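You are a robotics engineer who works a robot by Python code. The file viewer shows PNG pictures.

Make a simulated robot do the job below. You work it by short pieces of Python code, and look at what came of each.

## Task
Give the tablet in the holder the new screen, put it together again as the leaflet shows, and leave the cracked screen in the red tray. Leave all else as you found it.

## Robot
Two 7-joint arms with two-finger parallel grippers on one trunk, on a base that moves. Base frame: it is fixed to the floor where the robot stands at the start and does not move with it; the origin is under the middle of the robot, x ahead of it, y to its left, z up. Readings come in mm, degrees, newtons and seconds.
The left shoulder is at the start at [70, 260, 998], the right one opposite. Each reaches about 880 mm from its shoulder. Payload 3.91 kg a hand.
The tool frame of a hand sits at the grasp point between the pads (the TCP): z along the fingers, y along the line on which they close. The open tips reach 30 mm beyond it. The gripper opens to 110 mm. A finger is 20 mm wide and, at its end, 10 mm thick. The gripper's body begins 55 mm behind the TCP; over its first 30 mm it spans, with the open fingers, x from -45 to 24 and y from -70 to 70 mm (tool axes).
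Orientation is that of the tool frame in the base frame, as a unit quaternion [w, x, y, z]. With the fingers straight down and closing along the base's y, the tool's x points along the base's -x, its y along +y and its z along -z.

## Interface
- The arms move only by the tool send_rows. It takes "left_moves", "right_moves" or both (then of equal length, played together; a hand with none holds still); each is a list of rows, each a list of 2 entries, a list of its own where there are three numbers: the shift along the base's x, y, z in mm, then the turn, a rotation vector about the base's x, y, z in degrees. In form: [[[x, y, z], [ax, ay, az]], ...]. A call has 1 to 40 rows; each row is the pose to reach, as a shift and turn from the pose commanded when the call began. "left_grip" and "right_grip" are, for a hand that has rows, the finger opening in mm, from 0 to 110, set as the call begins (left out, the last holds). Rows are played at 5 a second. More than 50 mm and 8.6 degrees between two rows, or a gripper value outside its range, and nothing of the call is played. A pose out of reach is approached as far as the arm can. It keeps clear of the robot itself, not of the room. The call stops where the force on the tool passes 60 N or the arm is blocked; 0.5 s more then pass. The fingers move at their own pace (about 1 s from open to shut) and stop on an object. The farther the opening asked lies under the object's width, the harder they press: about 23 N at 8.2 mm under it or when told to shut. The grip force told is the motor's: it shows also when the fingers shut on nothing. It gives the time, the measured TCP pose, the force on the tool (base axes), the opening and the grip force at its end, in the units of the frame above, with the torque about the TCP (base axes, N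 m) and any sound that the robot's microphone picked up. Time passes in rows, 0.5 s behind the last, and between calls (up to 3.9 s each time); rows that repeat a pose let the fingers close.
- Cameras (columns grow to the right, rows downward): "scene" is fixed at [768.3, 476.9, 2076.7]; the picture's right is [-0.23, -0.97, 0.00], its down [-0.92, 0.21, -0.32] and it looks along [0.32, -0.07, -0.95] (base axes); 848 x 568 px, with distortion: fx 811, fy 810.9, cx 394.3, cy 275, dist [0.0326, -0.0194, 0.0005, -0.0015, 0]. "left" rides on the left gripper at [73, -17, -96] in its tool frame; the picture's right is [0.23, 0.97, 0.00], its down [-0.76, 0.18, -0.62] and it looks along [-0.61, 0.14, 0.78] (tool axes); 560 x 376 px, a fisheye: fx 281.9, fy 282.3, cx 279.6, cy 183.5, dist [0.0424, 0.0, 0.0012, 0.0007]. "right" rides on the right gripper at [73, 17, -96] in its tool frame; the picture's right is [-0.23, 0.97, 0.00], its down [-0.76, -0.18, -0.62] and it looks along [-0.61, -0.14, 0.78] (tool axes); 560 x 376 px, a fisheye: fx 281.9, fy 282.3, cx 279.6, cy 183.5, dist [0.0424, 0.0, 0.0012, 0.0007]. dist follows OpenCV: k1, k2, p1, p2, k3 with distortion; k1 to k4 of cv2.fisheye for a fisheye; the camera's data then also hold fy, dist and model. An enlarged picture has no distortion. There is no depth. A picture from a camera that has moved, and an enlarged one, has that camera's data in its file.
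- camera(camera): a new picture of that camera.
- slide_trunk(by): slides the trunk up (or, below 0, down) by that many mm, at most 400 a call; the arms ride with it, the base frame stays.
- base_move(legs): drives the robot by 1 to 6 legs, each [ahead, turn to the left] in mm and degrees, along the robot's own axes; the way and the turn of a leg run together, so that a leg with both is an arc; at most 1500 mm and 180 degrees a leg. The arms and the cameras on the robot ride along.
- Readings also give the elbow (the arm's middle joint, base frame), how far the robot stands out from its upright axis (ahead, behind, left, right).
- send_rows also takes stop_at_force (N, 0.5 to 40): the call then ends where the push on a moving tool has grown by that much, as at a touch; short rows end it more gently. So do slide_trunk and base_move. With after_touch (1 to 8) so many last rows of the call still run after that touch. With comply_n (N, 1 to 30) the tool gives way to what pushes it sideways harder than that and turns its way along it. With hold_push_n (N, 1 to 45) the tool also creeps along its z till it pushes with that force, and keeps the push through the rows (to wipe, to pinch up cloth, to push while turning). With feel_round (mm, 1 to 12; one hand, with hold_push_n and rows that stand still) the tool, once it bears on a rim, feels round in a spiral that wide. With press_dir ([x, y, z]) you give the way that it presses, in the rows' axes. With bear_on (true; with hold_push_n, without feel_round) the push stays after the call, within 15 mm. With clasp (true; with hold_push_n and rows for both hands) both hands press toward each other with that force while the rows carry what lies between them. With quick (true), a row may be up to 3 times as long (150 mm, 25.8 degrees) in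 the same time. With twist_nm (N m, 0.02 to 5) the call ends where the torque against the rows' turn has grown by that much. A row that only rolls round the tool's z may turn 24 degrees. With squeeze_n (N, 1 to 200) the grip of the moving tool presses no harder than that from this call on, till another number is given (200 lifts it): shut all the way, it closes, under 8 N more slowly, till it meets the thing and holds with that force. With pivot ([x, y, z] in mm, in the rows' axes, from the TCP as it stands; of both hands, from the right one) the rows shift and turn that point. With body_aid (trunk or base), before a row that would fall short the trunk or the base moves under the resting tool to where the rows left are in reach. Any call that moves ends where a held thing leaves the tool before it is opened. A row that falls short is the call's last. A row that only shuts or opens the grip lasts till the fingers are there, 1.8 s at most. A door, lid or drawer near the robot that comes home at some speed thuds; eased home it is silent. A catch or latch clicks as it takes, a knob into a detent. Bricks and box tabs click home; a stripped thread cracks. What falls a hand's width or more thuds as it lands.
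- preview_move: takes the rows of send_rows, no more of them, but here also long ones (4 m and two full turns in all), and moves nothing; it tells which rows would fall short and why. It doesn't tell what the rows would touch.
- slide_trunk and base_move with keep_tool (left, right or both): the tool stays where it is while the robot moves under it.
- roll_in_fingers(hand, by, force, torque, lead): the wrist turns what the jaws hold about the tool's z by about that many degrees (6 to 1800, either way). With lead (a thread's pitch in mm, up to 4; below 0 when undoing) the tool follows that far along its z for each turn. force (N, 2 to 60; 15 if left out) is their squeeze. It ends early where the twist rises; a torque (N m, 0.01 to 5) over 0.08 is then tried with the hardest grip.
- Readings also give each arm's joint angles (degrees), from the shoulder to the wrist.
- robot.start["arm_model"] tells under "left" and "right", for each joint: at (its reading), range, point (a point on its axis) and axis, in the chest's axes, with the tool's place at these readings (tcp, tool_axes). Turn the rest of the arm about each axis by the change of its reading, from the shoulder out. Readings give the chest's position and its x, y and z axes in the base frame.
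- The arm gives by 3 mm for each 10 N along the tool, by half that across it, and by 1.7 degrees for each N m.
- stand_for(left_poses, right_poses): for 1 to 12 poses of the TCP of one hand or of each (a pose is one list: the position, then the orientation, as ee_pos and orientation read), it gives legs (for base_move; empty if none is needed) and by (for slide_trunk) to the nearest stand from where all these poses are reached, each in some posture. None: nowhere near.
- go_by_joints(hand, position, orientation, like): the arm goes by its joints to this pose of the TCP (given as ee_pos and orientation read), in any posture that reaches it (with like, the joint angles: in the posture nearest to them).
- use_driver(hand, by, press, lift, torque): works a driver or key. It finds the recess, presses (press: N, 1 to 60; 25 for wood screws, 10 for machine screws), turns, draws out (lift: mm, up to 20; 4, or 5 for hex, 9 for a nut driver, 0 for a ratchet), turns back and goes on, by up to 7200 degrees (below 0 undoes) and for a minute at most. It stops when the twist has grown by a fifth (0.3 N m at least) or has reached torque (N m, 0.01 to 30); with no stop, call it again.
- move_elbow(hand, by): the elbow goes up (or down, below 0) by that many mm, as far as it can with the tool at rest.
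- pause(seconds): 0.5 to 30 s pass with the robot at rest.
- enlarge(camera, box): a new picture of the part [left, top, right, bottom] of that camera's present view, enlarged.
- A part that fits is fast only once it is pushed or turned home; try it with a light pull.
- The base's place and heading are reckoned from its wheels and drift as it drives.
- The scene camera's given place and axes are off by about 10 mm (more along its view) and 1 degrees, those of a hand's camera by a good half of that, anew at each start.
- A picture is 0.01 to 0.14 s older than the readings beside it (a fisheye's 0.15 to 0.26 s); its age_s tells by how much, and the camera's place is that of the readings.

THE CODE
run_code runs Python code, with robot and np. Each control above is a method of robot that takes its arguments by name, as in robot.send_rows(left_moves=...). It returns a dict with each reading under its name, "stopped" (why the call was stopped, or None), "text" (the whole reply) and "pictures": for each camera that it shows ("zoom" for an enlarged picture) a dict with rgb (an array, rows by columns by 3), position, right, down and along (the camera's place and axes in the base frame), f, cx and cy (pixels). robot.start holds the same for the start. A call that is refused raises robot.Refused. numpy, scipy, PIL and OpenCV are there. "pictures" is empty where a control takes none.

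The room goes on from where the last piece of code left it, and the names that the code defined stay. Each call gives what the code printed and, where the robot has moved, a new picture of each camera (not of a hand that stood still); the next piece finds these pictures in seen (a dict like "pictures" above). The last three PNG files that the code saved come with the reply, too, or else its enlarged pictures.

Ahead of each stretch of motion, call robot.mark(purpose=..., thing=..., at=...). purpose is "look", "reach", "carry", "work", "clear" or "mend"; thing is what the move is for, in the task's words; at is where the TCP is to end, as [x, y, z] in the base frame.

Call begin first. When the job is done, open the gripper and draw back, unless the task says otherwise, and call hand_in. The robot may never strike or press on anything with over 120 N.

Request:
begin()

```text
The code runs in /workdir/runs/start0.
clock: 0.0
left_ee_pos: [497.5, 400.6, 1020.9]
left_orientation: [0.0, 0.001, 1.0, 0.0]
left_ft_force: [0.2, 0.5, 0.1]
left_ft_torque: [0.0, 0.02, 0.01]
left_grip_width: 110.0
left_gripper_force: 0.1
left_joint angles: [-28.9, 146.7, 35.3, 91.0, -79.1, 46.8, 127.8]
left_elbow: [248.5, 452.9, 1272.4]
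right_ee_pos: [374.5, -95.1, 1052.8]
right_orientation: [0.001, 0.001, 1.0, 0.0]
right_ft_force: [-0.3, -0.4, -0.6]
right_ft_torque: [0.01, 0.02, -0.06]
right_grip_width: 110.0
right_gripper_force: 0.1
right_joint angles: [140.9, 16.3, -90.6, 110.9, -83.6, 50.3, -172.5]
right_elbow: [307.2, -338.1, 1285.5]
trunk travel left (down, up): [-508.0, 432.0]
robot x, y, heading: [2.7, 1.4, 0.1]
stands out: [551.0, 284.0, 536.0, 390.0]
chest position: [-0.1, 0.2, 996.5]
chest axes: [[1.0, 0.0, -0.0001], [0.0, 1.0, -0.0001], [0.0001, 0.0001, 1.0]]
at 0 s; pictures: scene, right, left
```

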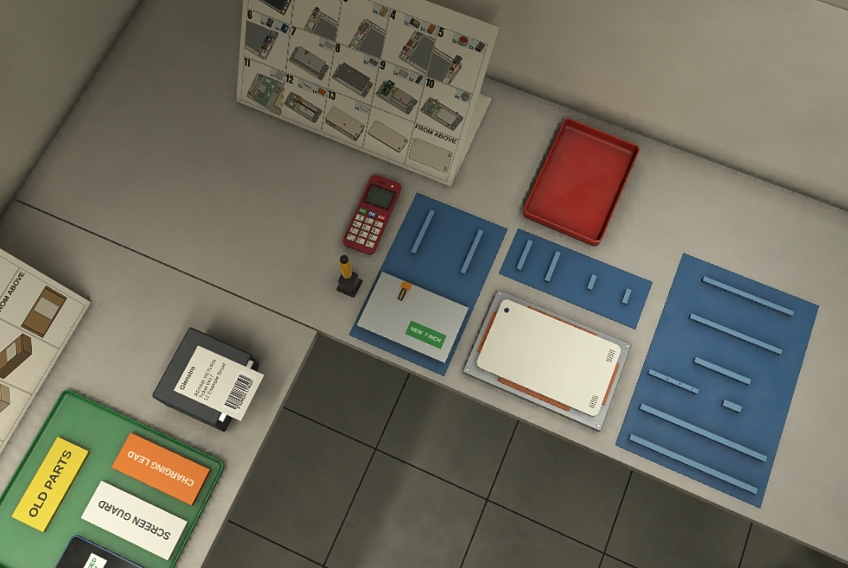

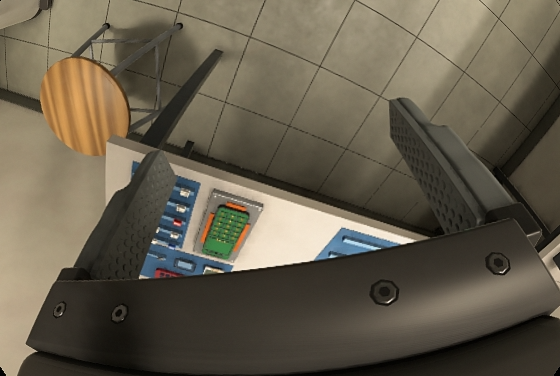

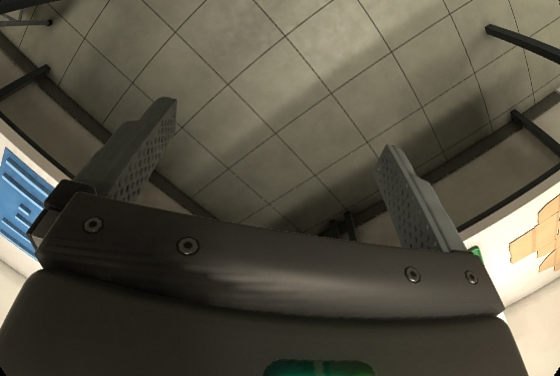

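```python
from PIL import Image
import os
print(robot.start.keys())
def save(p,name):
    Image.fromarray(np.asarray(p['rgb']).astype(np.uint8)).save(name)
r=robot.enlarge(camera='scene',box=[225,0,510,190])
print(r['text']); print({k:v for k,v in r['pictures']['zoom'].items() if k!='rgb'}, r['pictures']['zoom']['rgb'].shape)
save(r['pictures']['zoom'],'a.png')
r=robot.enlarge(camera='scene',box=[330,170,660,440]); save(r['pictures']['zoom'],'b.png')
r=robot.enlarge(camera='scene',box=[590,230,848,520]); save(r['pictures']['zoom'],'c.png')
```

```text
dict_keys(['stopped', 'text', 'clock', 'left_ee_pos', 'left_orientation', 'left_ft_force', 'left_ft_torque', 'left_grip_width', 'left_gripper_force', 'left_joint angles', 'left_elbow', 'right_ee_pos', 'right_orientation', 'right_ft_force', 'right_ft_torque', 'right_grip_width', 'right_gripper_force', 'right_joint angles', 'right_elbow', 'trunk travel left (down, up)', 'robot x, y, heading', 'stands out', 'chest position', 'chest axes', 'pictures', 'arm_model'])
2.98 times; it has an f, cx and cy of its own
{'position': array([ 768.3,  476.9, 2076.7]), 'right': array([-0.2271, -0.9739,  0.    ]), 'down': array([-0.9212,  0.2148, -0.3245]), 'along': array([ 0.316 , -0.0737, -0.9459]), 'f': 2416.7, 'cx': 503.1, 'cy': 820.8, 'age_s': 0.022} (572, 848, 3)
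at 0 s; pictures: a.png, b.png, c.png
```

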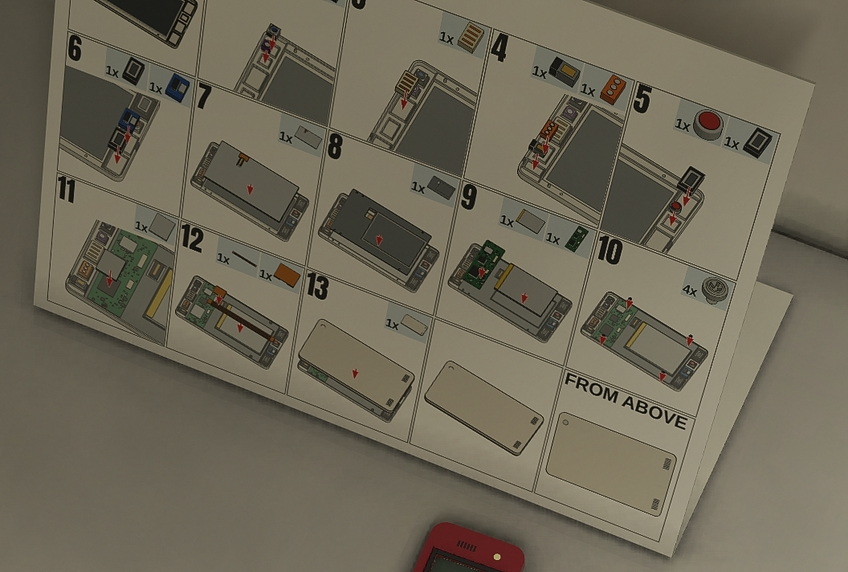

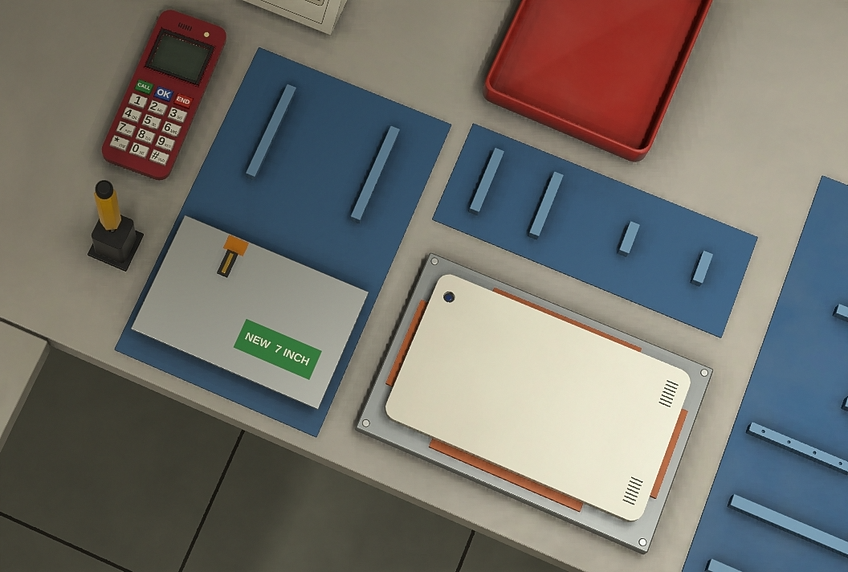

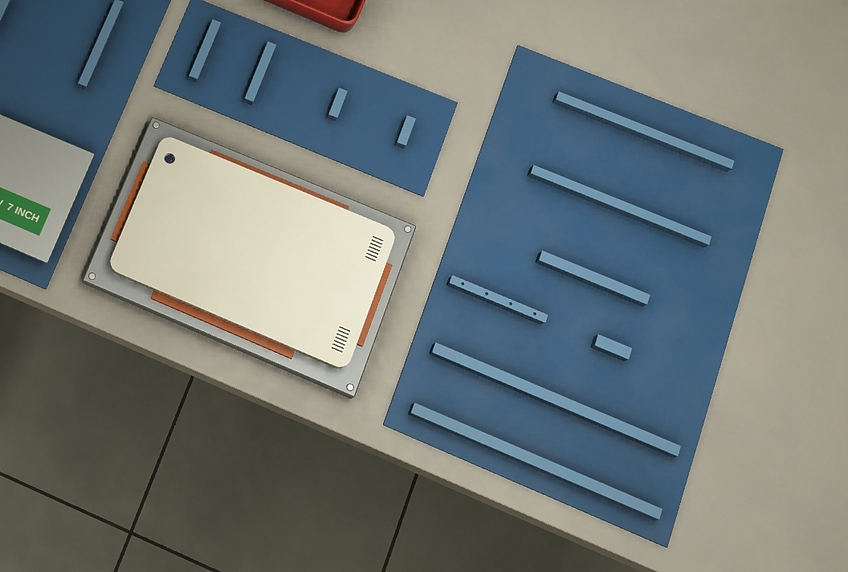

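```python
def zoom(cam,box,name=None):
    r=robot.enlarge(camera=cam,box=box)
    p=r['pictures']['zoom']
    if name: save(p,name)
    return p
zoom('scene',[280,28,380,100],'a.png')
zoom('scene',[370,55,480,135],'b.png')
zoom('scene',[235,55,345,135],'c.png')
```

```text
at 0 s; pictures: a.png, b.png, c.png
```

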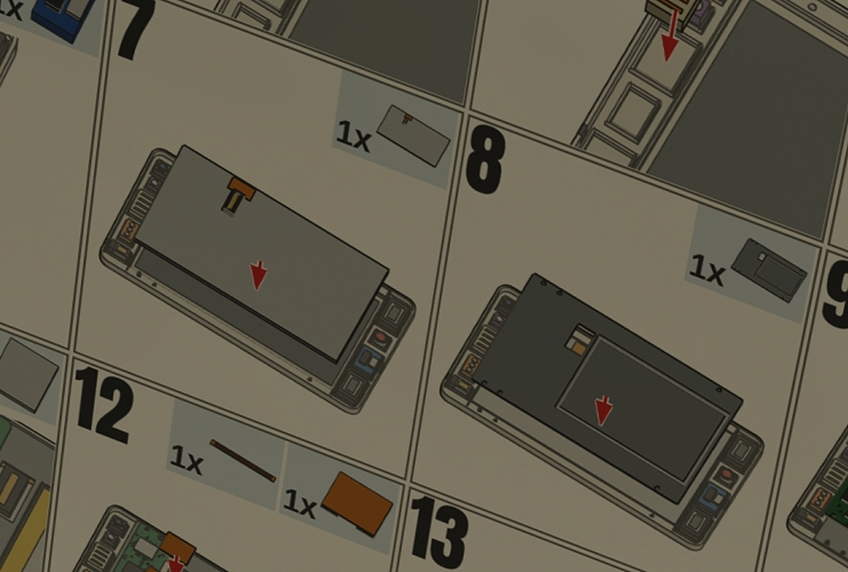

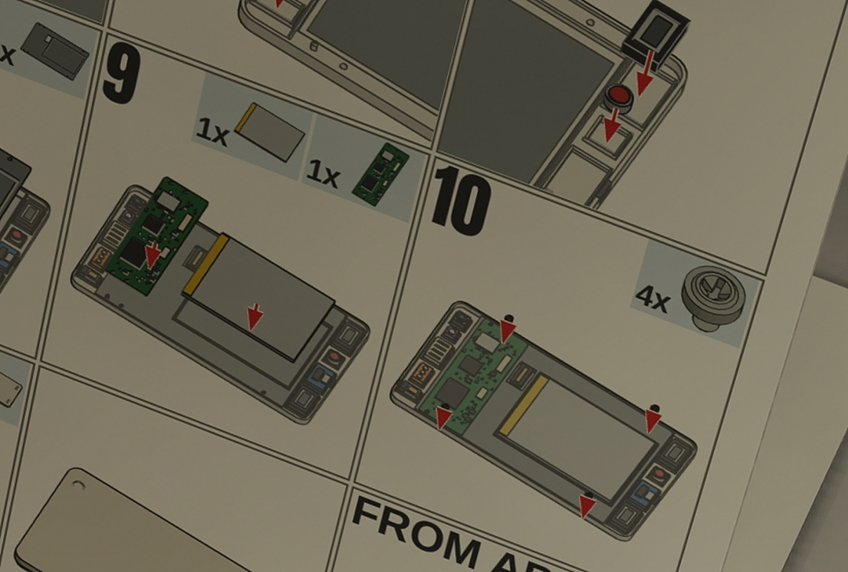

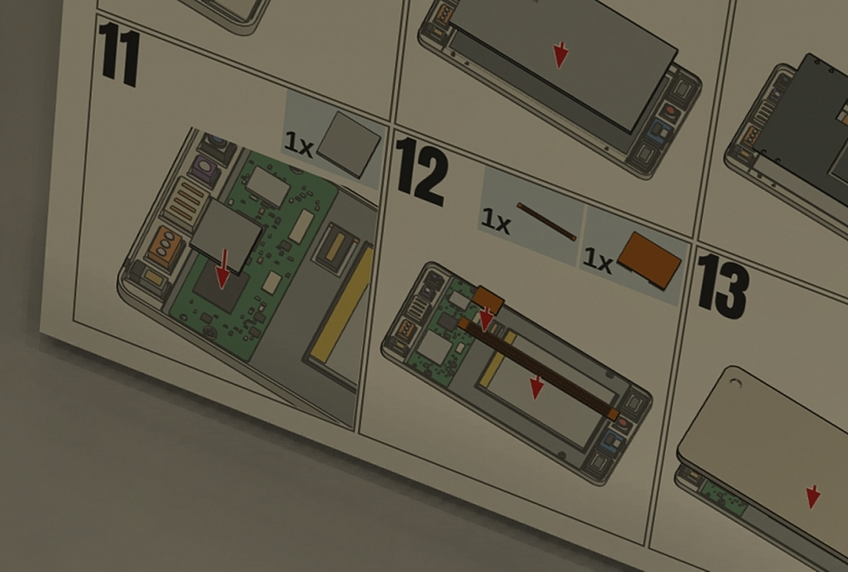

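```python
zoom('scene',[275,80,335,130],'a.png')
zoom('scene',[315,95,465,180],'b.png')
zoom('scene',[310,240,390,310],'c.png')
```

```text
at 0 s; pictures: a.png, b.png, c.png
```

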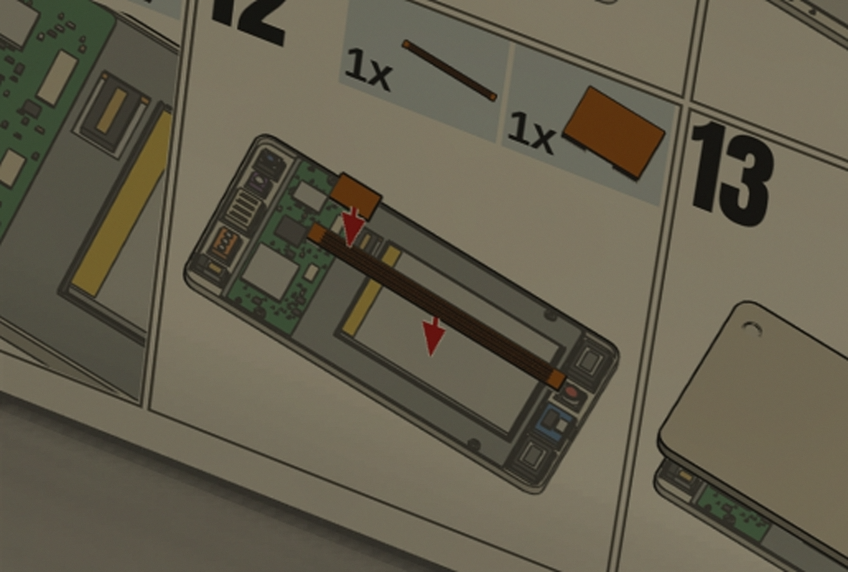

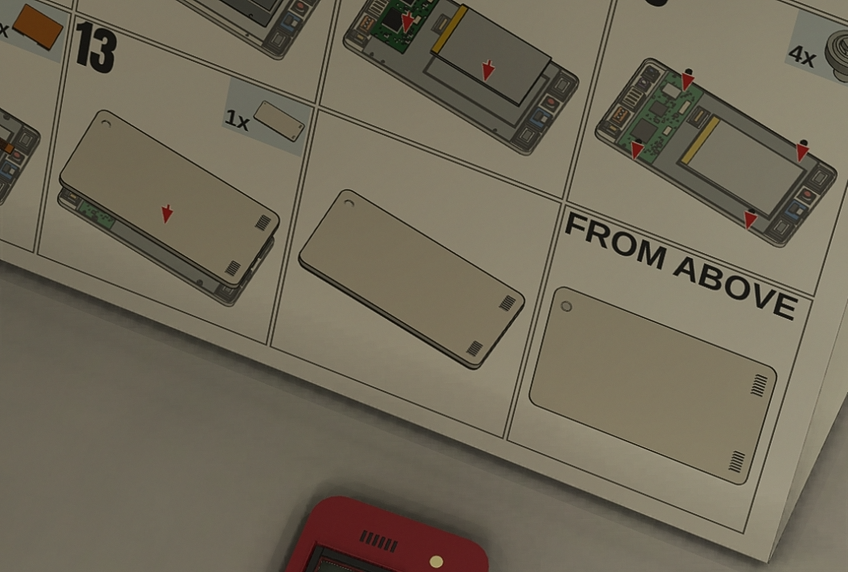

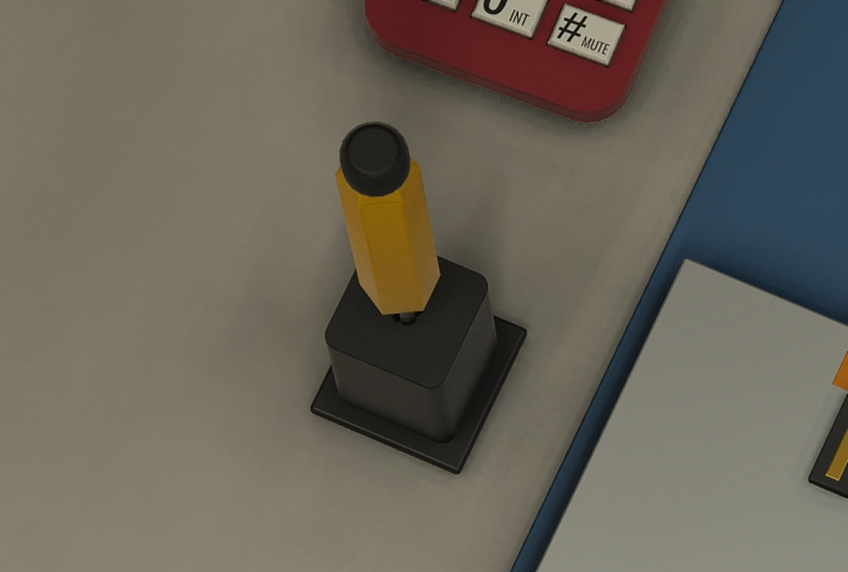

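```python
zoom('scene',[455,280,645,440],'a.png')
zoom('scene',[345,260,485,380],'b.png')
zoom('scene',[630,345,770,440],'c.png')
```

```text
at 0 s; pictures: a.png, b.png, c.png
```

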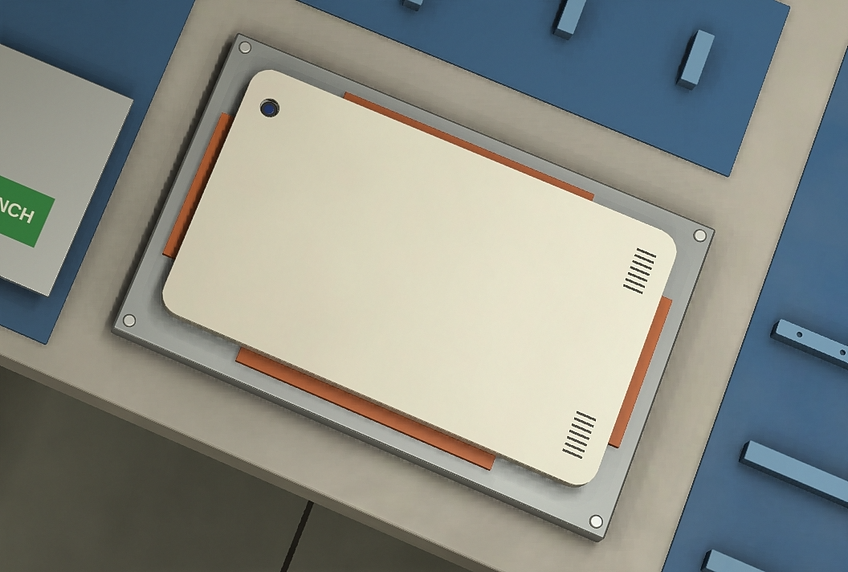

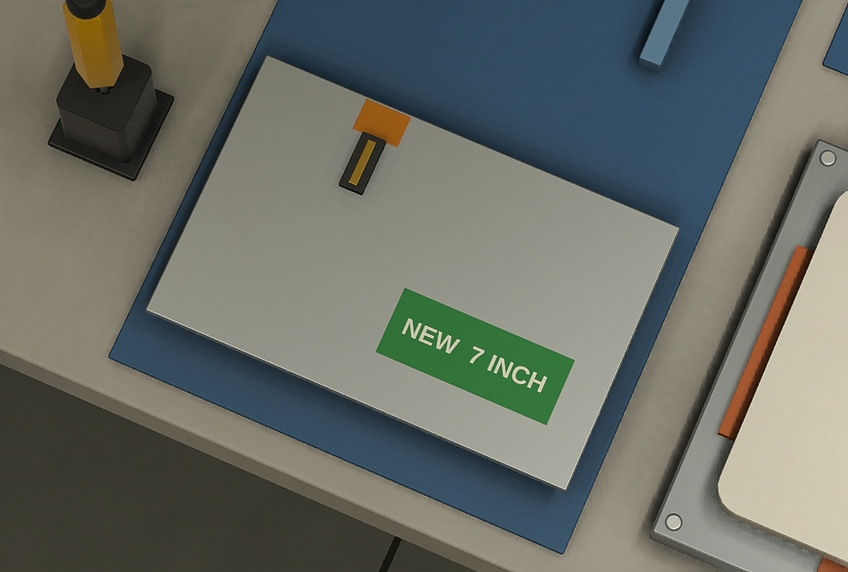

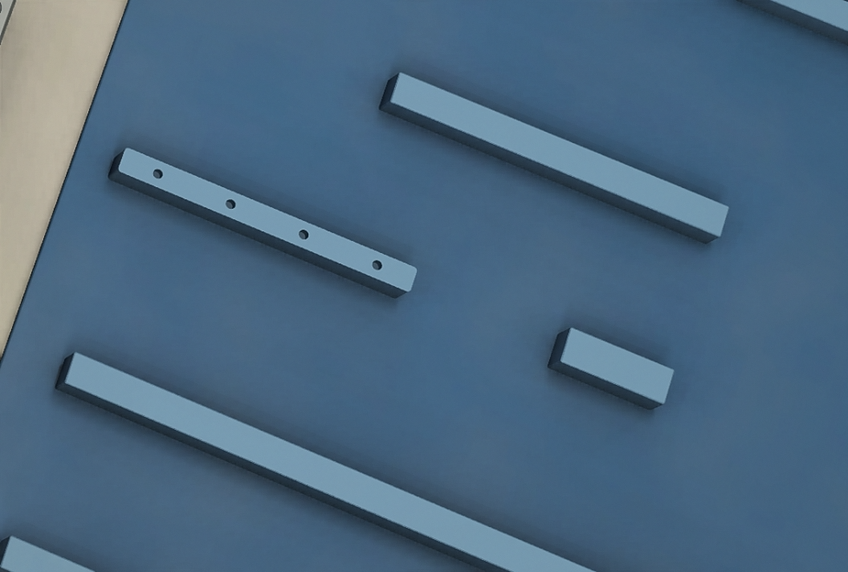

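```python
import cv2, json
from scipy.spatial.transform import Rotation as Rot
np.set_printoptions(precision=2,suppress=True,linewidth=160)
S0=robot.start['pictures']
for k,p in S0.items(): print(k,{a:b for a,b in p.items() if a!='rgb'})
def Kof(p): return np.array([[p['f'],0,p['cx']],[0,p.get('fy',p['f']),p['cy']],[0,0,1.]])
def Rof(p):
    R=np.array([p['right'],p['down'],p['along']],float).T
    U,_,V=np.linalg.svd(R); return U@V
def ray_c(p,uv):
    uv=np.array(uv,float).reshape(-1,1,2)
    K=Kof(p)
    if p.get('dist') is None: n=(uv.reshape(-1,2)-K[:2,2])/np.diag(K)[:2]
    elif 'fish' in str(p.get('model')): n=cv2.fisheye.undistortPoints(uv,K,np.array(p['dist'],float)).reshape(-1,2)
    else: n=cv2.undistortPoints(uv,K,np.array(p['dist'],float)).reshape(-1,2)
    d=np.c_[n,np.ones(len(n))]; return d/np.linalg.norm(d,axis=1)[:,None]
def ray(p,uv): return ray_c(p,uv)@Rof(p).T
def onz(p,uv,z):
    d=ray(p,uv); o=np.array(p['position'],float)
    return o+d*((z-o[2])/d[:,2])[:,None]
def proj(p,X):
    X=np.array(X,float).reshape(-1,3); c=(X-np.array(p['position']))@Rof(p); K=Kof(p)
    if p.get('dist') is None: return c[:,:2]/c[:,2:]*np.diag(K)[:2]+K[:2,2]
    if 'fish' in str(p.get('model')): return cv2.fisheye.projectPoints(c.reshape(-1,1,3),np.zeros(3),np.zeros(3),K,np.array(p['dist'],float))[0].reshape(-1,2)
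    return cv2.projectPoints(c,np.zeros(3),np.zeros(3),K,np.array(p['dist'],float))[0].reshape(-1,2)
sc=S0['scene']
pts={'hold':[(497,291),(631,345),(601,431),(464,371)],'scr':[(385,271),(468,307),(446,363),(359,326)],'edge':[(318,331),(848,570),(20,200)],'tray':[(567,118),(640,145),(600,246),(523,213)],'drv':[(349,285)],'matR':[(684,253),(819,306),(760,507),(615,444)]}
for z in (750,850,900):
    print(z)
    for k,v in pts.items():
        P=onz(sc,v,z); print(k,P[:,:2].round(0).tolist(), np.linalg.norm(np.diff(P,axis=0),axis=1))
print(robot.start['arm_model'])
```

```text
scene {'position': array([ 768.3,  476.9, 2076.7]), 'right': array([-0.23, -0.97,  0.  ]), 'down': array([-0.92,  0.21, -0.32]), 'along': array([ 0.32, -0.07, -0.95]), 'f': 811.0, 'cx': 394.3, 'cy': 275.0, 'fy': 810.9, 'dist': array([ 0.03, -0.02,  0.  , -0.  ,  0.  ]), 'model': 'radial', 'age_s': 0.022}
right {'position': array([ 301.6,  -77.8, 1149.6]), 'right': array([0.23, 0.97, 0.  ]), 'down': array([ 0.76, -0.18,  0.62]), 'along': array([ 0.61, -0.14, -0.78]), 'f': 281.9, 'cx': 279.6, 'cy': 183.5, 'fy': 282.3, 'dist': array([0.04, 0.  , 0.  , 0.  ]), 'model': 'fisheye', 'age_s': 0.203}
left {'position': array([ 426.3,  383.6, 1115.3]), 'right': array([-0.23,  0.97, -0.  ]), 'down': array([0.76, 0.18, 0.62]), 'along': array([ 0.61,  0.14, -0.78]), 'f': 281.9, 'cx': 279.6, 'cy': 183.5, 'fy': 282.3, 'dist': array([0.04, 0.  , 0.  , 0.  ]), 'model': 'fisheye', 'age_s': 0.151}
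750
hold [[1143.0, 208.0], [1001.0, 15.0], [876.0, 108.0], [1021.0, 299.0]] [240.14 155.86 240.  ]
scr [[1222.0, 388.0], [1127.0, 264.0], [1041.0, 325.0], [1136.0, 452.0]] [156.08 105.08 159.27]
edge [[1143.0, 522.0], [591.0, -193.0], [1499.0, 987.0]] [ 903.28 1489.2 ]
tray [[1438.0, -7.0], [1354.0, -120.0], [1182.0, 11.0], [1273.0, 125.0]] [140.85 216.42 145.53]
drv [[1212.0, 454.0]] []
matR [[1136.0, -127.0], [994.0, -316.0], [708.0, -97.0], [851.0, 93.0]] [237.08 360.35 237.94]
850
hold [[1115.0, 229.0], [983.0, 50.0], [867.0, 136.0], [1002.0, 312.0]] [222.04 144.11 221.91]
scr [[1188.0, 394.0], [1100.0, 280.0], [1020.0, 336.0], [1108.0, 454.0]] [144.32  97.16 147.27]
edge [[1115.0, 518.0], [605.0, -143.0], [1444.0, 949.0]] [ 835.2  1376.95]
tray [[1387.0, 29.0], [1310.0, -75.0], [1151.0, 46.0], [1235.0, 151.0]] [130.23 200.11 134.56]
drv [[1178.0, 455.0]] []
matR [[1109.0, -82.0], [977.0, -257.0], [712.0, -54.0], [845.0, 122.0]] [219.21 333.19 220.  ]
900
hold [[1101.0, 239.0], [974.0, 67.0], [863.0, 150.0], [992.0, 319.0]] [212.99 138.24 212.86]
scr [[1171.0, 398.0], [1086.0, 288.0], [1010.0, 342.0], [1095.0, 455.0]] [138.43  93.2  141.26]
edge [[1101.0, 517.0], [611.0, -117.0], [1417.0, 930.0]] [ 801.16 1320.83]
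tray [[1362.0, 47.0], [1288.0, -53.0], [1135.0, 64.0], [1216.0, 164.0]] [124.92 191.95 129.07]
drv [[1161.0, 456.0]] []
matR [[1095.0, -59.0], [968.0, -227.0], [714.0, -32.0], [841.0, 136.0]] [210.28 319.61 211.04]
{'left': {'at': [-28.9, 146.68, 35.29, 91.05, -79.05, 46.82, 127.84], 'range': [[-66.0, 170.0], [-23.0, 147.0], [-147.0, 147.0], [2.0, 144.0], [-84.0, 84.0], [-115.0, 115.0], [-172.0, 172.0]], 'point': [[69.9, 187.7, 0.1], [69.9, 260.0, 0.1], [115.7, 322.4, 83.2], [249.5, 452.9, 273.3], [462.2, 355.3, 265.8], [496.9, 400.0, 212.8], [496.9, 400.0, 157.8]], 'axis': [[0.0, -1.0, -0.0001], [0.8755, 0.0001, -0.4832], [-0.4037, -0.5493, -0.7316], [0.2892, 0.6821, -0.6717], [-0.4196, -0.5403, -0.7294], [-0.7899, 0.6133, 0.0], [-0.0001, -0.0002, 1.0]], 'slides': [False, False, False, False, False, False, False], 'tcp': [496.9, 400.0, 22.8], 'tool_axes': [[-1.0, -0.0002, -0.0001], [-0.0002, 1.0, 0.0002], [0.0001, 0.0002, -1.0]]}, 'right': {'at': [140.86, 16.29, -90.58, 110.9, -83.65, 50.27, -172.46], 'range': [[-66.0, 170.0], [-23.0, 147.0], [-147.0, 147.0], [2.0, 144.0], [-84.0, 84.0], [-115.0, 115.0], [-172.0, 172.0]], 'point': [[69.9, -187.9, 0.1], [69.9, -260.3, 0.1], [138.6, -292.1, 84.6], [304.8, -336.6, 288.4], [314.3, -102.8, 296.4], [373.6, -95.0, 247.0], [373.7, -94.9, 192.0]], 'axis': [[0.0, -1.0, -0.0001], [0.7758, 0.0001, -0.631], [0.6057, -0.2805, 0.7446], [-0.7739, 0.0097, 0.6332], [0.6318, 0.0803, 0.771], [-0.1287, 0.9917, 0.0022], [0.0027, 0.0025, -1.0]], 'slides': [False, False, False, False, False, False, False], 'tcp': [374.1, -94.6, 57.0], 'tool_axes': [[-1.0, 0.0026, -0.0027], [0.0026, 1.0, 0.0025], [0.0027, 0.0025, -1.0]]}}
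at 0 s; pictures: none, as the robot has not moved
```

```python
zr=zoom('right',[300,200,440,290],'a.png')
zl=zoom('left',[0,120,120,290],'b.png')
zs=zoom('scene',[690,420,830,530],'c.png')
for z in (750,800,850,900):
    P=onz(sc,[(760,507),(615,444)],z); print(z,proj(S0['right'],P),proj(S0['left'],P))
```

```text
750 [[316.51 214.38]
 [403.05 241.04]] [[  6.28 132.53]
 [ 94.02 204.92]]
800 [[330.54 231.93]
 [415.48 255.73]] [[ -2.97 149.01]
 [ 88.82 222.83]]
850 [[346.3  251.71]
 [428.84 271.78]] [[-12.96 168.22]
 [ 83.39 243.25]]
900 [[363.9  273.88]
 [443.08 289.21]] [[-23.62 190.69]
 [ 77.85 266.54]]
at 0 s; pictures: a.png, b.png, c.png
```

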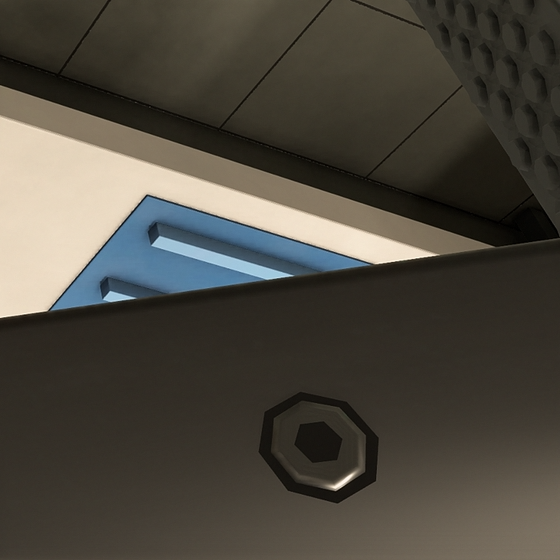

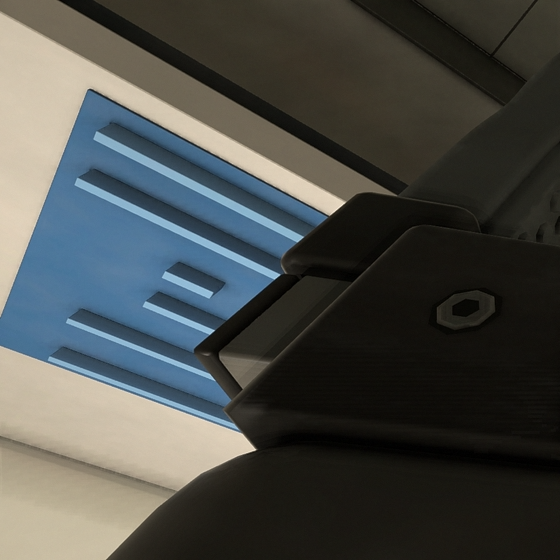

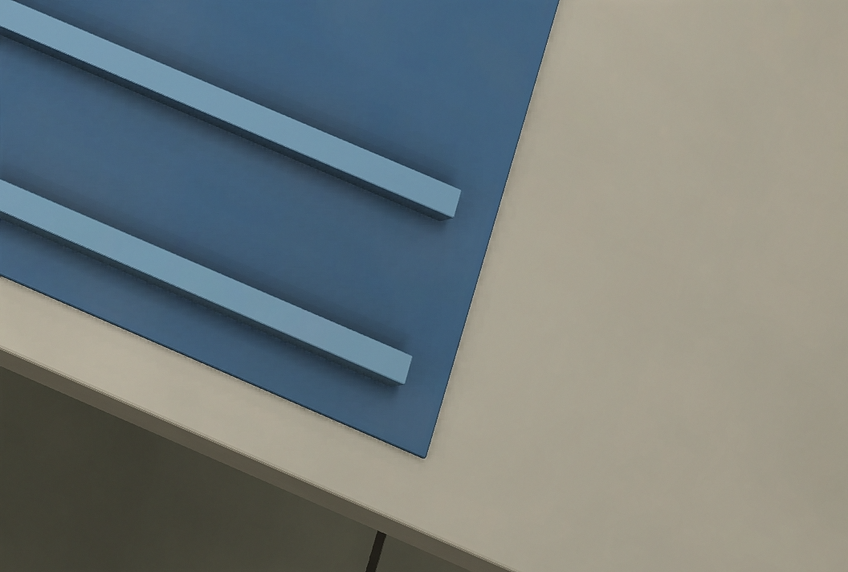

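```python
def tri(obs):
    A=np.zeros((3,3));b=np.zeros(3);L=[]
    for p,uv in obs:
        d=ray(p,uv)[0];o=np.array(p['position'],float);M=np.eye(3)-np.outer(d,d);A+=M;b+=M@o;L.append((M,o))
    X=np.linalg.solve(A,b); return X,[round(float(np.linalg.norm(M@(X-o))),2) for M,o in L]
print(tri([(zr,(148,195)),(zl,(90,90)),(zs,(425,457))]))
print(tri([(zr,(148,195)),(zs,(425,457))]))
print(tri([(zl,(90,90)),(zs,(425,457))]))
print(tri([(zr,(148,195)),(zl,(90,90))]))
```

```text
(array([707.36, -61.33, 797.69]), [9.16, 6.27, 13.94])
(array([704.74, -61.9 , 806.03]), [10.81, 10.81])
(array([712.14, -76.99, 783.94]), [6.78, 6.78])
(array([704.43, -52.17, 797.57]), [1.12, 1.12])
at 0 s; pictures: none, as the robot has not moved
```

```python
from PIL import ImageDraw
E=onz(sc,[(318,331),(760,524)],798)
print(E, np.degrees(np.arctan2(*(E[0]-E[1])[[1,0]])))
M=onz(sc,[(684,253),(819,306),(760,507),(615,444)],799); print(M,np.degrees(np.arctan2(*(M[3]-M[2])[[1,0]])),np.degrees(np.arctan2(*(M[0]-M[3])[[1,0]])))
def rect(p,c,ang,z,w,h,s,name=None,grid=10,lab=50):
    # plan view: up = u (heading ang), left = v ; c = centre in (u,v)
    a=np.radians(ang);U=np.array([np.cos(a),np.sin(a),0]);V=np.array([-np.sin(a),np.cos(a),0])
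    W,H=int(w*s),int(h*s)
    jj,ii=np.meshgrid(np.arange(W),np.arange(H))
    u=c[0]-(ii-H/2)/s; v=c[1]-(jj-W/2)/s
    X=u[...,None]*U+v[...,None]*V+np.array([0,0,z])
    uv=proj(p,X.reshape(-1,3)).reshape(H,W,2).astype(np.float32)
    im=cv2.remap(np.asarray(p['rgb']).astype(np.uint8),uv[...,0],uv[...,1],cv2.INTER_CUBIC)
    I=Image.fromarray(im);d=ImageDraw.Draw(I)
    if grid:
        for uu in np.arange(np.ceil((c[0]-h/2)/grid)*grid,c[0]+h/2,grid):
            y=H/2-(uu-c[0])*s; L=12 if uu%lab==0 else 5
            d.line([(0,y),(L,y)],fill=(255,255,0)); d.line([(W-L,y),(W,y)],fill=(255,255,0))
            if uu%lab==0:d.text((14,y-5),str(int(uu)),fill=(255,255,0))
        for vv in np.arange(np.ceil((c[1]-w/2)/grid)*grid,c[1]+w/2,grid):
            x=W/2-(vv-c[1])*s; L=12 if vv%lab==0 else 5
            d.line([(x,0),(x,L)],fill=(255,255,0)); d.line([(x,H-L),(x,H)],fill=(255,255,0))
            if vv%lab==0:d.text((x-8,14),str(int(vv)),fill=(255,255,0))
    if name:I.save(name)
    return im
rect(sc,(830,740),-37.7,808,900,600,1.3,'a.png');
zt=zoom('scene',[455,280,645,440])
rect(zt,(680,735),-37.7,815,280,200,4,'b.png');
```

```text
[[1129.86  520.03  798.  ]
 [ 686.8   -67.47  798.  ]] 52.97772205367467
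[[1122.87 -104.8   799.  ]
 [ 985.4  -287.11  799.  ]
 [ 709.81  -76.18  799.  ]
 [ 847.72  106.83  799.  ]] 53.00123889506726 -37.56561811461837
at 0 s; pictures: a.png, b.png
```

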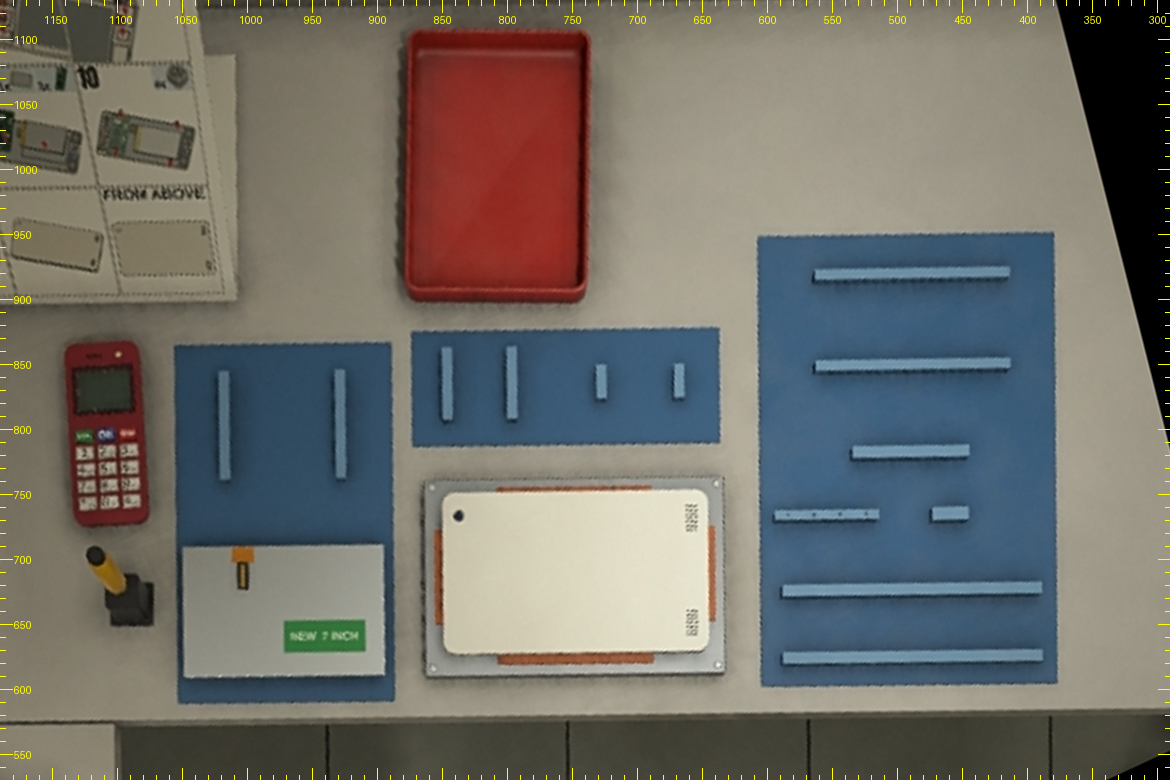

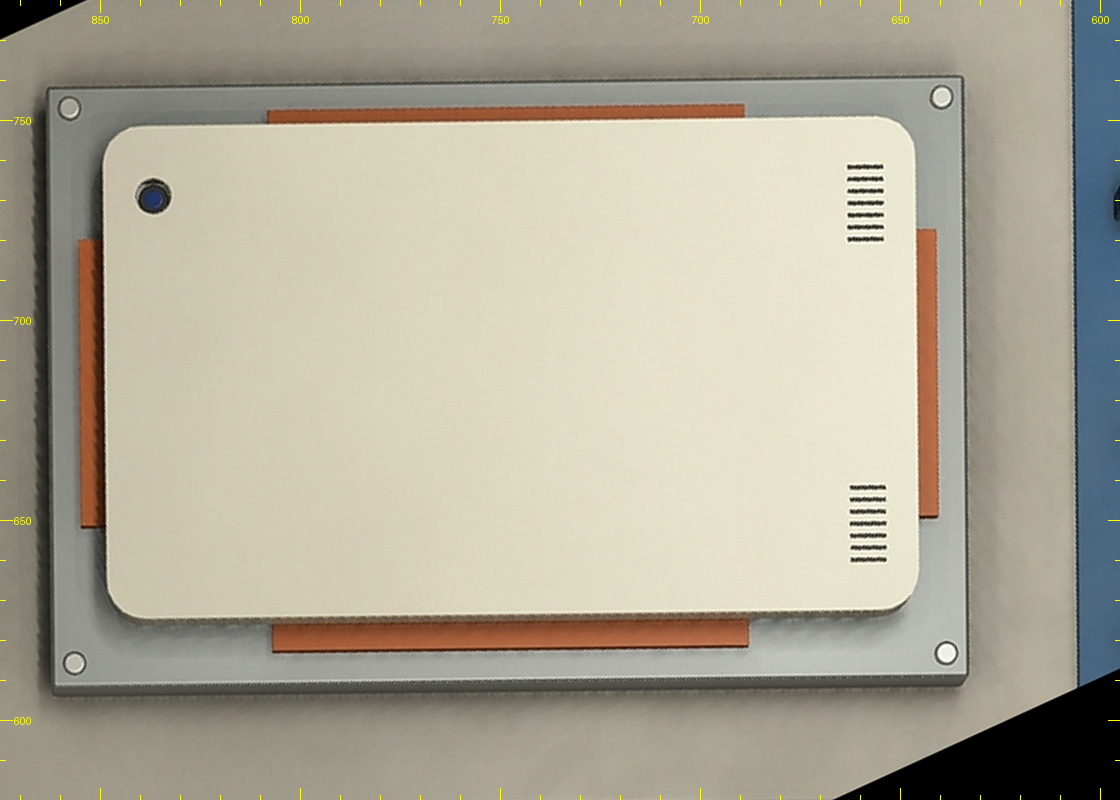

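```python
a=np.radians(-37.3);U=np.array([np.cos(a),np.sin(a),0]);V=np.array([-np.sin(a),np.cos(a),0])
uvf=lambda P:np.c_[P@U,P@V,P[:,2]]
L0=S0['left'];R0=S0['right']
print('left feet',uvf(onz(L0,[(47,68),(490,30),(515,115),(350,215),(330,222),(50,22)],0)))
print('right feet',uvf(onz(R0,[(220,52),(190,143),(180,25),(107,25)],0)))
print('leaflet2',uvf(onz(sc,[(90,300),(0,448),(0,248)],800)),uvf(onz(sc,[(90,300),(0,248)],1050)))
print('printer',uvf(onz(sc,[(190,328),(153,388),(227,430),(262,372)],860)))
Image.fromarray(L0['rgb']).resize((1120,752)).save('a.png')
Image.fromarray(R0['rgb']).resize((1120,752)).save('b.png')
zoom('scene',[0,230,330,568],'c.png');
```

```text
left feet [[1076.33   12.5     0.  ]
 [-560.52 1174.65    0.  ]
 [-568.   1679.44    0.  ]
 [ 509.37 1679.89    0.  ]
 [ 628.85 1652.44    0.  ]
 [ 872.8   -85.45    0.  ]]
right feet [[ 604.82    1.74    0.  ]
 [1073.35   -1.98    0.  ]
 [ 553.12 -189.58    0.  ]
 [ 642.07 -511.12    0.  ]]
leaflet2 [[ 478.28 1461.14  800.  ]
 [ 217.21 1461.85  800.  ]
 [ 495.9  1644.22  800.  ]] [[ 447.71 1340.48 1050.  ]
 [ 461.88 1487.71 1050.  ]]
printer [[ 494.55 1268.57  860.  ]
 [ 389.8  1273.82  860.  ]
 [ 379.51 1142.65  860.  ]
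 [ 478.32 1135.48  860.  ]]
at 0 s; pictures: a.png, b.png, c.png
```

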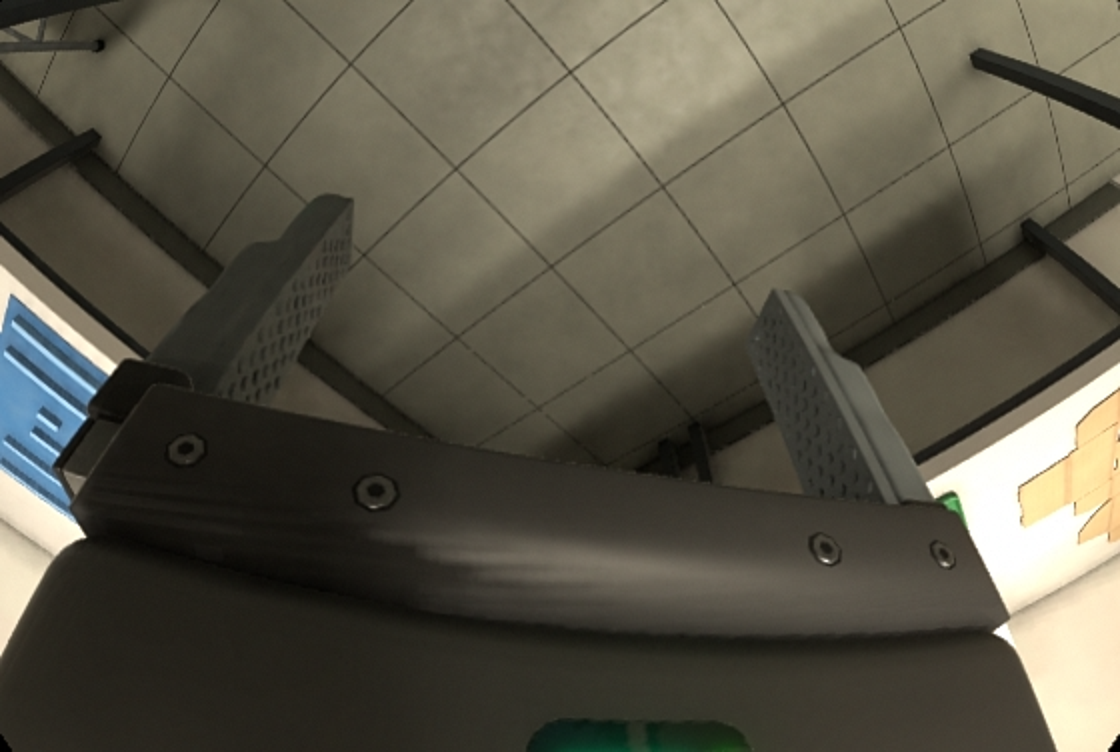

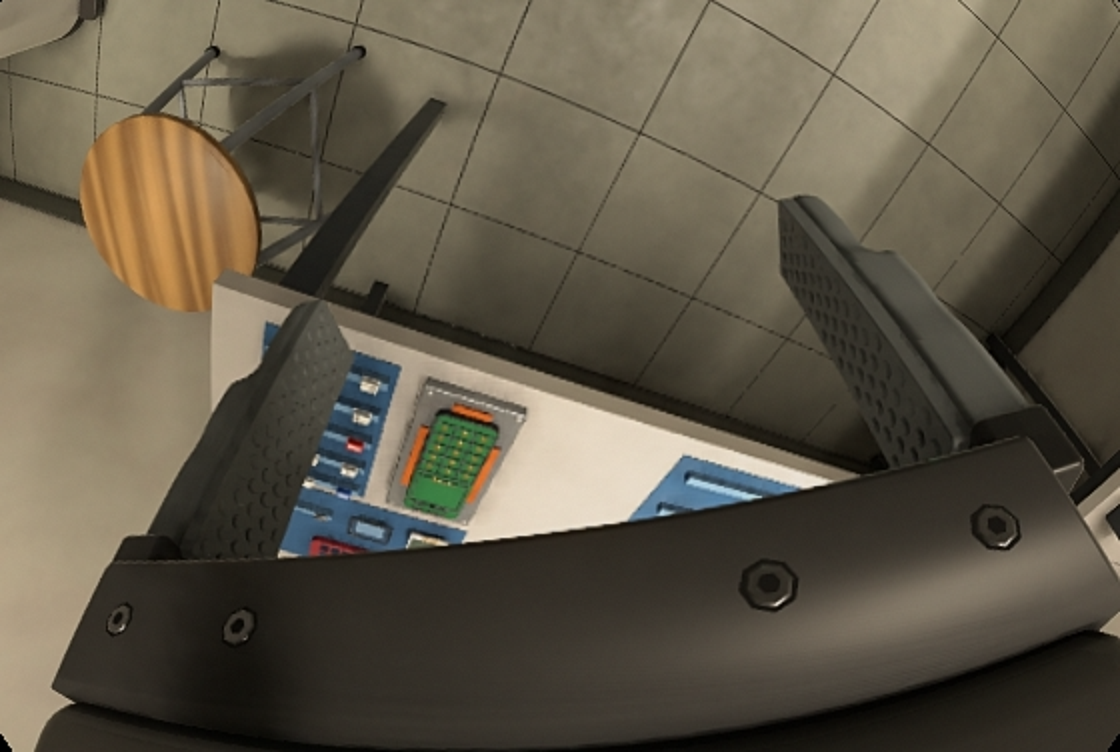

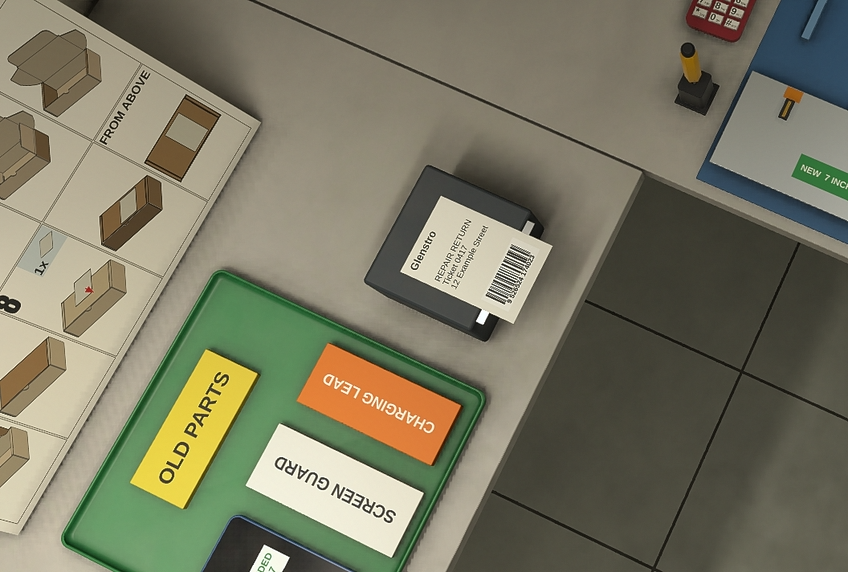

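```python
from scipy.optimize import least_squares
AM=robot.start['arm_model']
def fk(hand,q,full=False):
    m=AM[hand];R=np.eye(3);t=np.zeros(3);pts=[]
    for i in range(7):
        p=np.array(m['point'][i]);ax=np.array(m['axis'][i]);ax=ax/np.linalg.norm(ax)
        pts.append(R@p+t)
        Ri=Rot.from_rotvec(ax*np.radians(q[i]-m['at'][i])).as_matrix()
        t=t+R@(p-Ri@p);R=R@Ri
    P=R@np.array(m['tcp'])+t;T=R@np.array(m['tool_axes']).T
    return (P,T,np.array(pts)) if full else (P,T)
def Rdown(yaw): return Rot.from_euler('z',yaw,degrees=True).as_matrix()@np.diag([-1.,1,-1])
def ik(hand,P,T,q0,w=0.02):
    rg=np.array(AM[hand]['range'])
    q0=np.clip(q0,rg[:,0]+.01,rg[:,1]-.01)
    def f(q):
        p,t=fk(hand,q);return np.r_[p-P,5*np.degrees(Rot.from_matrix(t@T.T).as_rotvec()),w*(q-q0)]
    s=least_squares(f,q0,bounds=(rg[:,0],rg[:,1]),max_nfev=60)
    return s.x,np.linalg.norm(s.fun[:6])
for h in ('left','right'):
    p,t,pts=fk(h,AM[h]['at'],True);print(h,np.linalg.norm(pts[3]-pts[1]),np.linalg.norm(pts[5]-pts[3]),np.linalg.norm(p-pts[5]))
import time;t0=time.time()
for us in (230,280):
  for cz in (996,):
    print('stand',us,cz)
    for h,name,u,v,z,yaws in [('left','tab',669,763,845,(0,-90,90)),('right','tab',669,763,845,(0,90,-90)),('left','tray',985,825,840,(0,-90,180)),('right','tray',985,825,840,(0,180)),('right','mid',865,505,835,(0,90,-90)),('right','cov',632,400,835,(0,90,-90)),('left','cov',632,600,835,(0,90,-90)),('left','new',640,990,835,(90,-90)),('left','drv',647,1105,900,(0,-90)),('left','rail',717,540,900,(0,-45,-90))]:
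        for y in yaws:
            q,e=ik(h,np.array([u-us,v-763,z-cz]),Rdown(y),np.array(AM[h]['at']))
            print(h,name,y,q.round(0),round(e,1))
print(time.time()-t0)
```

```text
left 379.61139340119917 260.12577726938173 190.0
right 379.62690895140713 254.59371555480314 190.00107894430496
stand 230 996
left tab 0 [-66. 147.  79. 120. -62.  19. 172.] 168.6
left tab -90 [-66. 147.  82. 128. -62.  15. 101.] 153.3
left tab 90 [-66. 147.  67.  75. -84.  51. 172.] 404.2
right tab 0 [ 117.    1. -102.  105.  -72.   23. -165.] 0.0
right tab 90 [ 118.  -21.  -96.  144.  -84.   -8. -172.] 223.2
right tab -90 [112.   1. -96. 104. -79.  21. -77.] 0.0
left tray 0 [-66. 147.  67.  93. -52.  14. 156.] 222.9
left tray -90 [-66. 147.  67.  93. -52.  14.  66.] 223.0
left tray 180 [-66. 147.  10.  47. -84. 115. 172.] 637.8
right tray 0 [ 113.  -18. -147.   45.  -29.   52. -172.] 102.7
right tray 180 [ 106.  -23. -147.   27.  -48.   58.  -17.] 83.0
right mid 0 [ 130.   11. -147.   98.  -39.   25. -172.] 117.2
right mid 90 [ 114.  -13. -147.  144.  -84.  -50. -172.] 333.4
right mid -90 [ 111.   20. -117.   66.  -81.   26. -136.] 0.0
right cov 0 [ 121.   50. -106.  144.  -84.   14. -172.] 67.6
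right cov 90 [ 102.  -13. -147.  144.  -84.  -34. -172.] 306.2
right cov -90 [ 123.   57. -111.  130.  -84.   18. -109.] 0.0
left cov 0 [-66. 147.  74. 126. -44.  12. 172.] 298.5
left cov 90 [-66. 147.  75.  83. -84.  51. 172.] 527.8
left cov -90 [-66. 147.  81. 132. -48.  12. 108.] 280.2
left new 90 [-60. 147.  40.  70. -84.  60. 172.] 279.0
left new -90 [-53. 147.  61. 132. -65.  18.  95.] 0.0
left drv 0 [-33. 136.  42. 126. -66.  29. 162.] 0.0
left drv -90 [-31. 137.  40. 126. -64.  29.  72.] 0.0
left rail 0 [-66. 147.  81. 119. -46.  14. 172.] 341.1
left rail -45 [-66. 147.  85. 123. -47.  14. 147.] 330.5
left rail -90 [-66. 147.  85. 123. -47.  14. 102.] 330.5
stand 280 996
left tab 0 [-66. 147.  79. 123. -62.  21. 172.] 177.2
left tab -90 [-66. 147.  85. 134. -62.  16. 108.] 149.9
left tab 90 [-66. 147.  65.  78. -84.  55. 172.] 418.8
right tab 0 [ 117.    1.  -98.  115.  -72.   21. -154.] 0.0
right tab 90 [ 117.  -21.  -89.  144.  -84.    1. -172.] 194.2
right tab -90 [114.   1. -94. 114. -77.  20. -65.] 0.0
left tray 0 [-66. 147.  69.  97. -56.  14. 159.] 196.4
left tray -90 [-66. 147.  69.  97. -56.  14.  69.] 196.5
left tray 180 [-66. 147.   9.  50. -84. 115. 172.] 622.8
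right tray 0 [ 116.  -20. -147.   50.  -31.   54. -172.] 69.3
right tray 180 [ 110.  -23. -147.   34.  -47.   59.  -13.] 50.6
right mid 0 [ 133.   13. -147.  106.  -39.   23. -172.] 96.0
right mid 90 [ 112.  -14. -147.  144.  -84.  -48. -172.] 310.5
right mid -90 [ 113.   27. -111.   85.  -81.   21. -125.] 0.0
right cov 0 [ 122.   51. -106.  144.  -84.   19. -172.] 57.3
right cov 90 [  98.  -15. -147.  144.  -84.  -31. -172.] 306.8
right cov -90 [ 126.   61. -110.  142.  -84.   20. -101.] 0.0
left cov 0 [-66. 147.  73. 129. -41.  11. 172.] 305.3
left cov 90 [-66. 147.  74.  85. -84.  54. 172.] 540.5
left cov -90 [-66. 147.  83. 137. -48.  12. 113.] 280.1
left new 90 [-54. 147.  33.  78. -84.  65. 172.] 299.3
left new -90 [-49. 147.  60. 143. -60.  16. 105.] 0.0
left drv 0 [-26. 133.  41. 136. -65.  29. 168.] 0.0
left drv -90 [-27. 132.  43. 136. -66.  29.  78.] 0.0
left rail 0 [-66. 147.  82. 121. -46.  15. 172.] 341.1
left rail -45 [-66. 147.  87. 128. -47.  14. 152.] 325.1
left rail -90 [-66. 147.  87. 128. -47.  14. 107.] 325.1
6.477138519287109
at 0 s; pictures: none, as the robot has not moved
```

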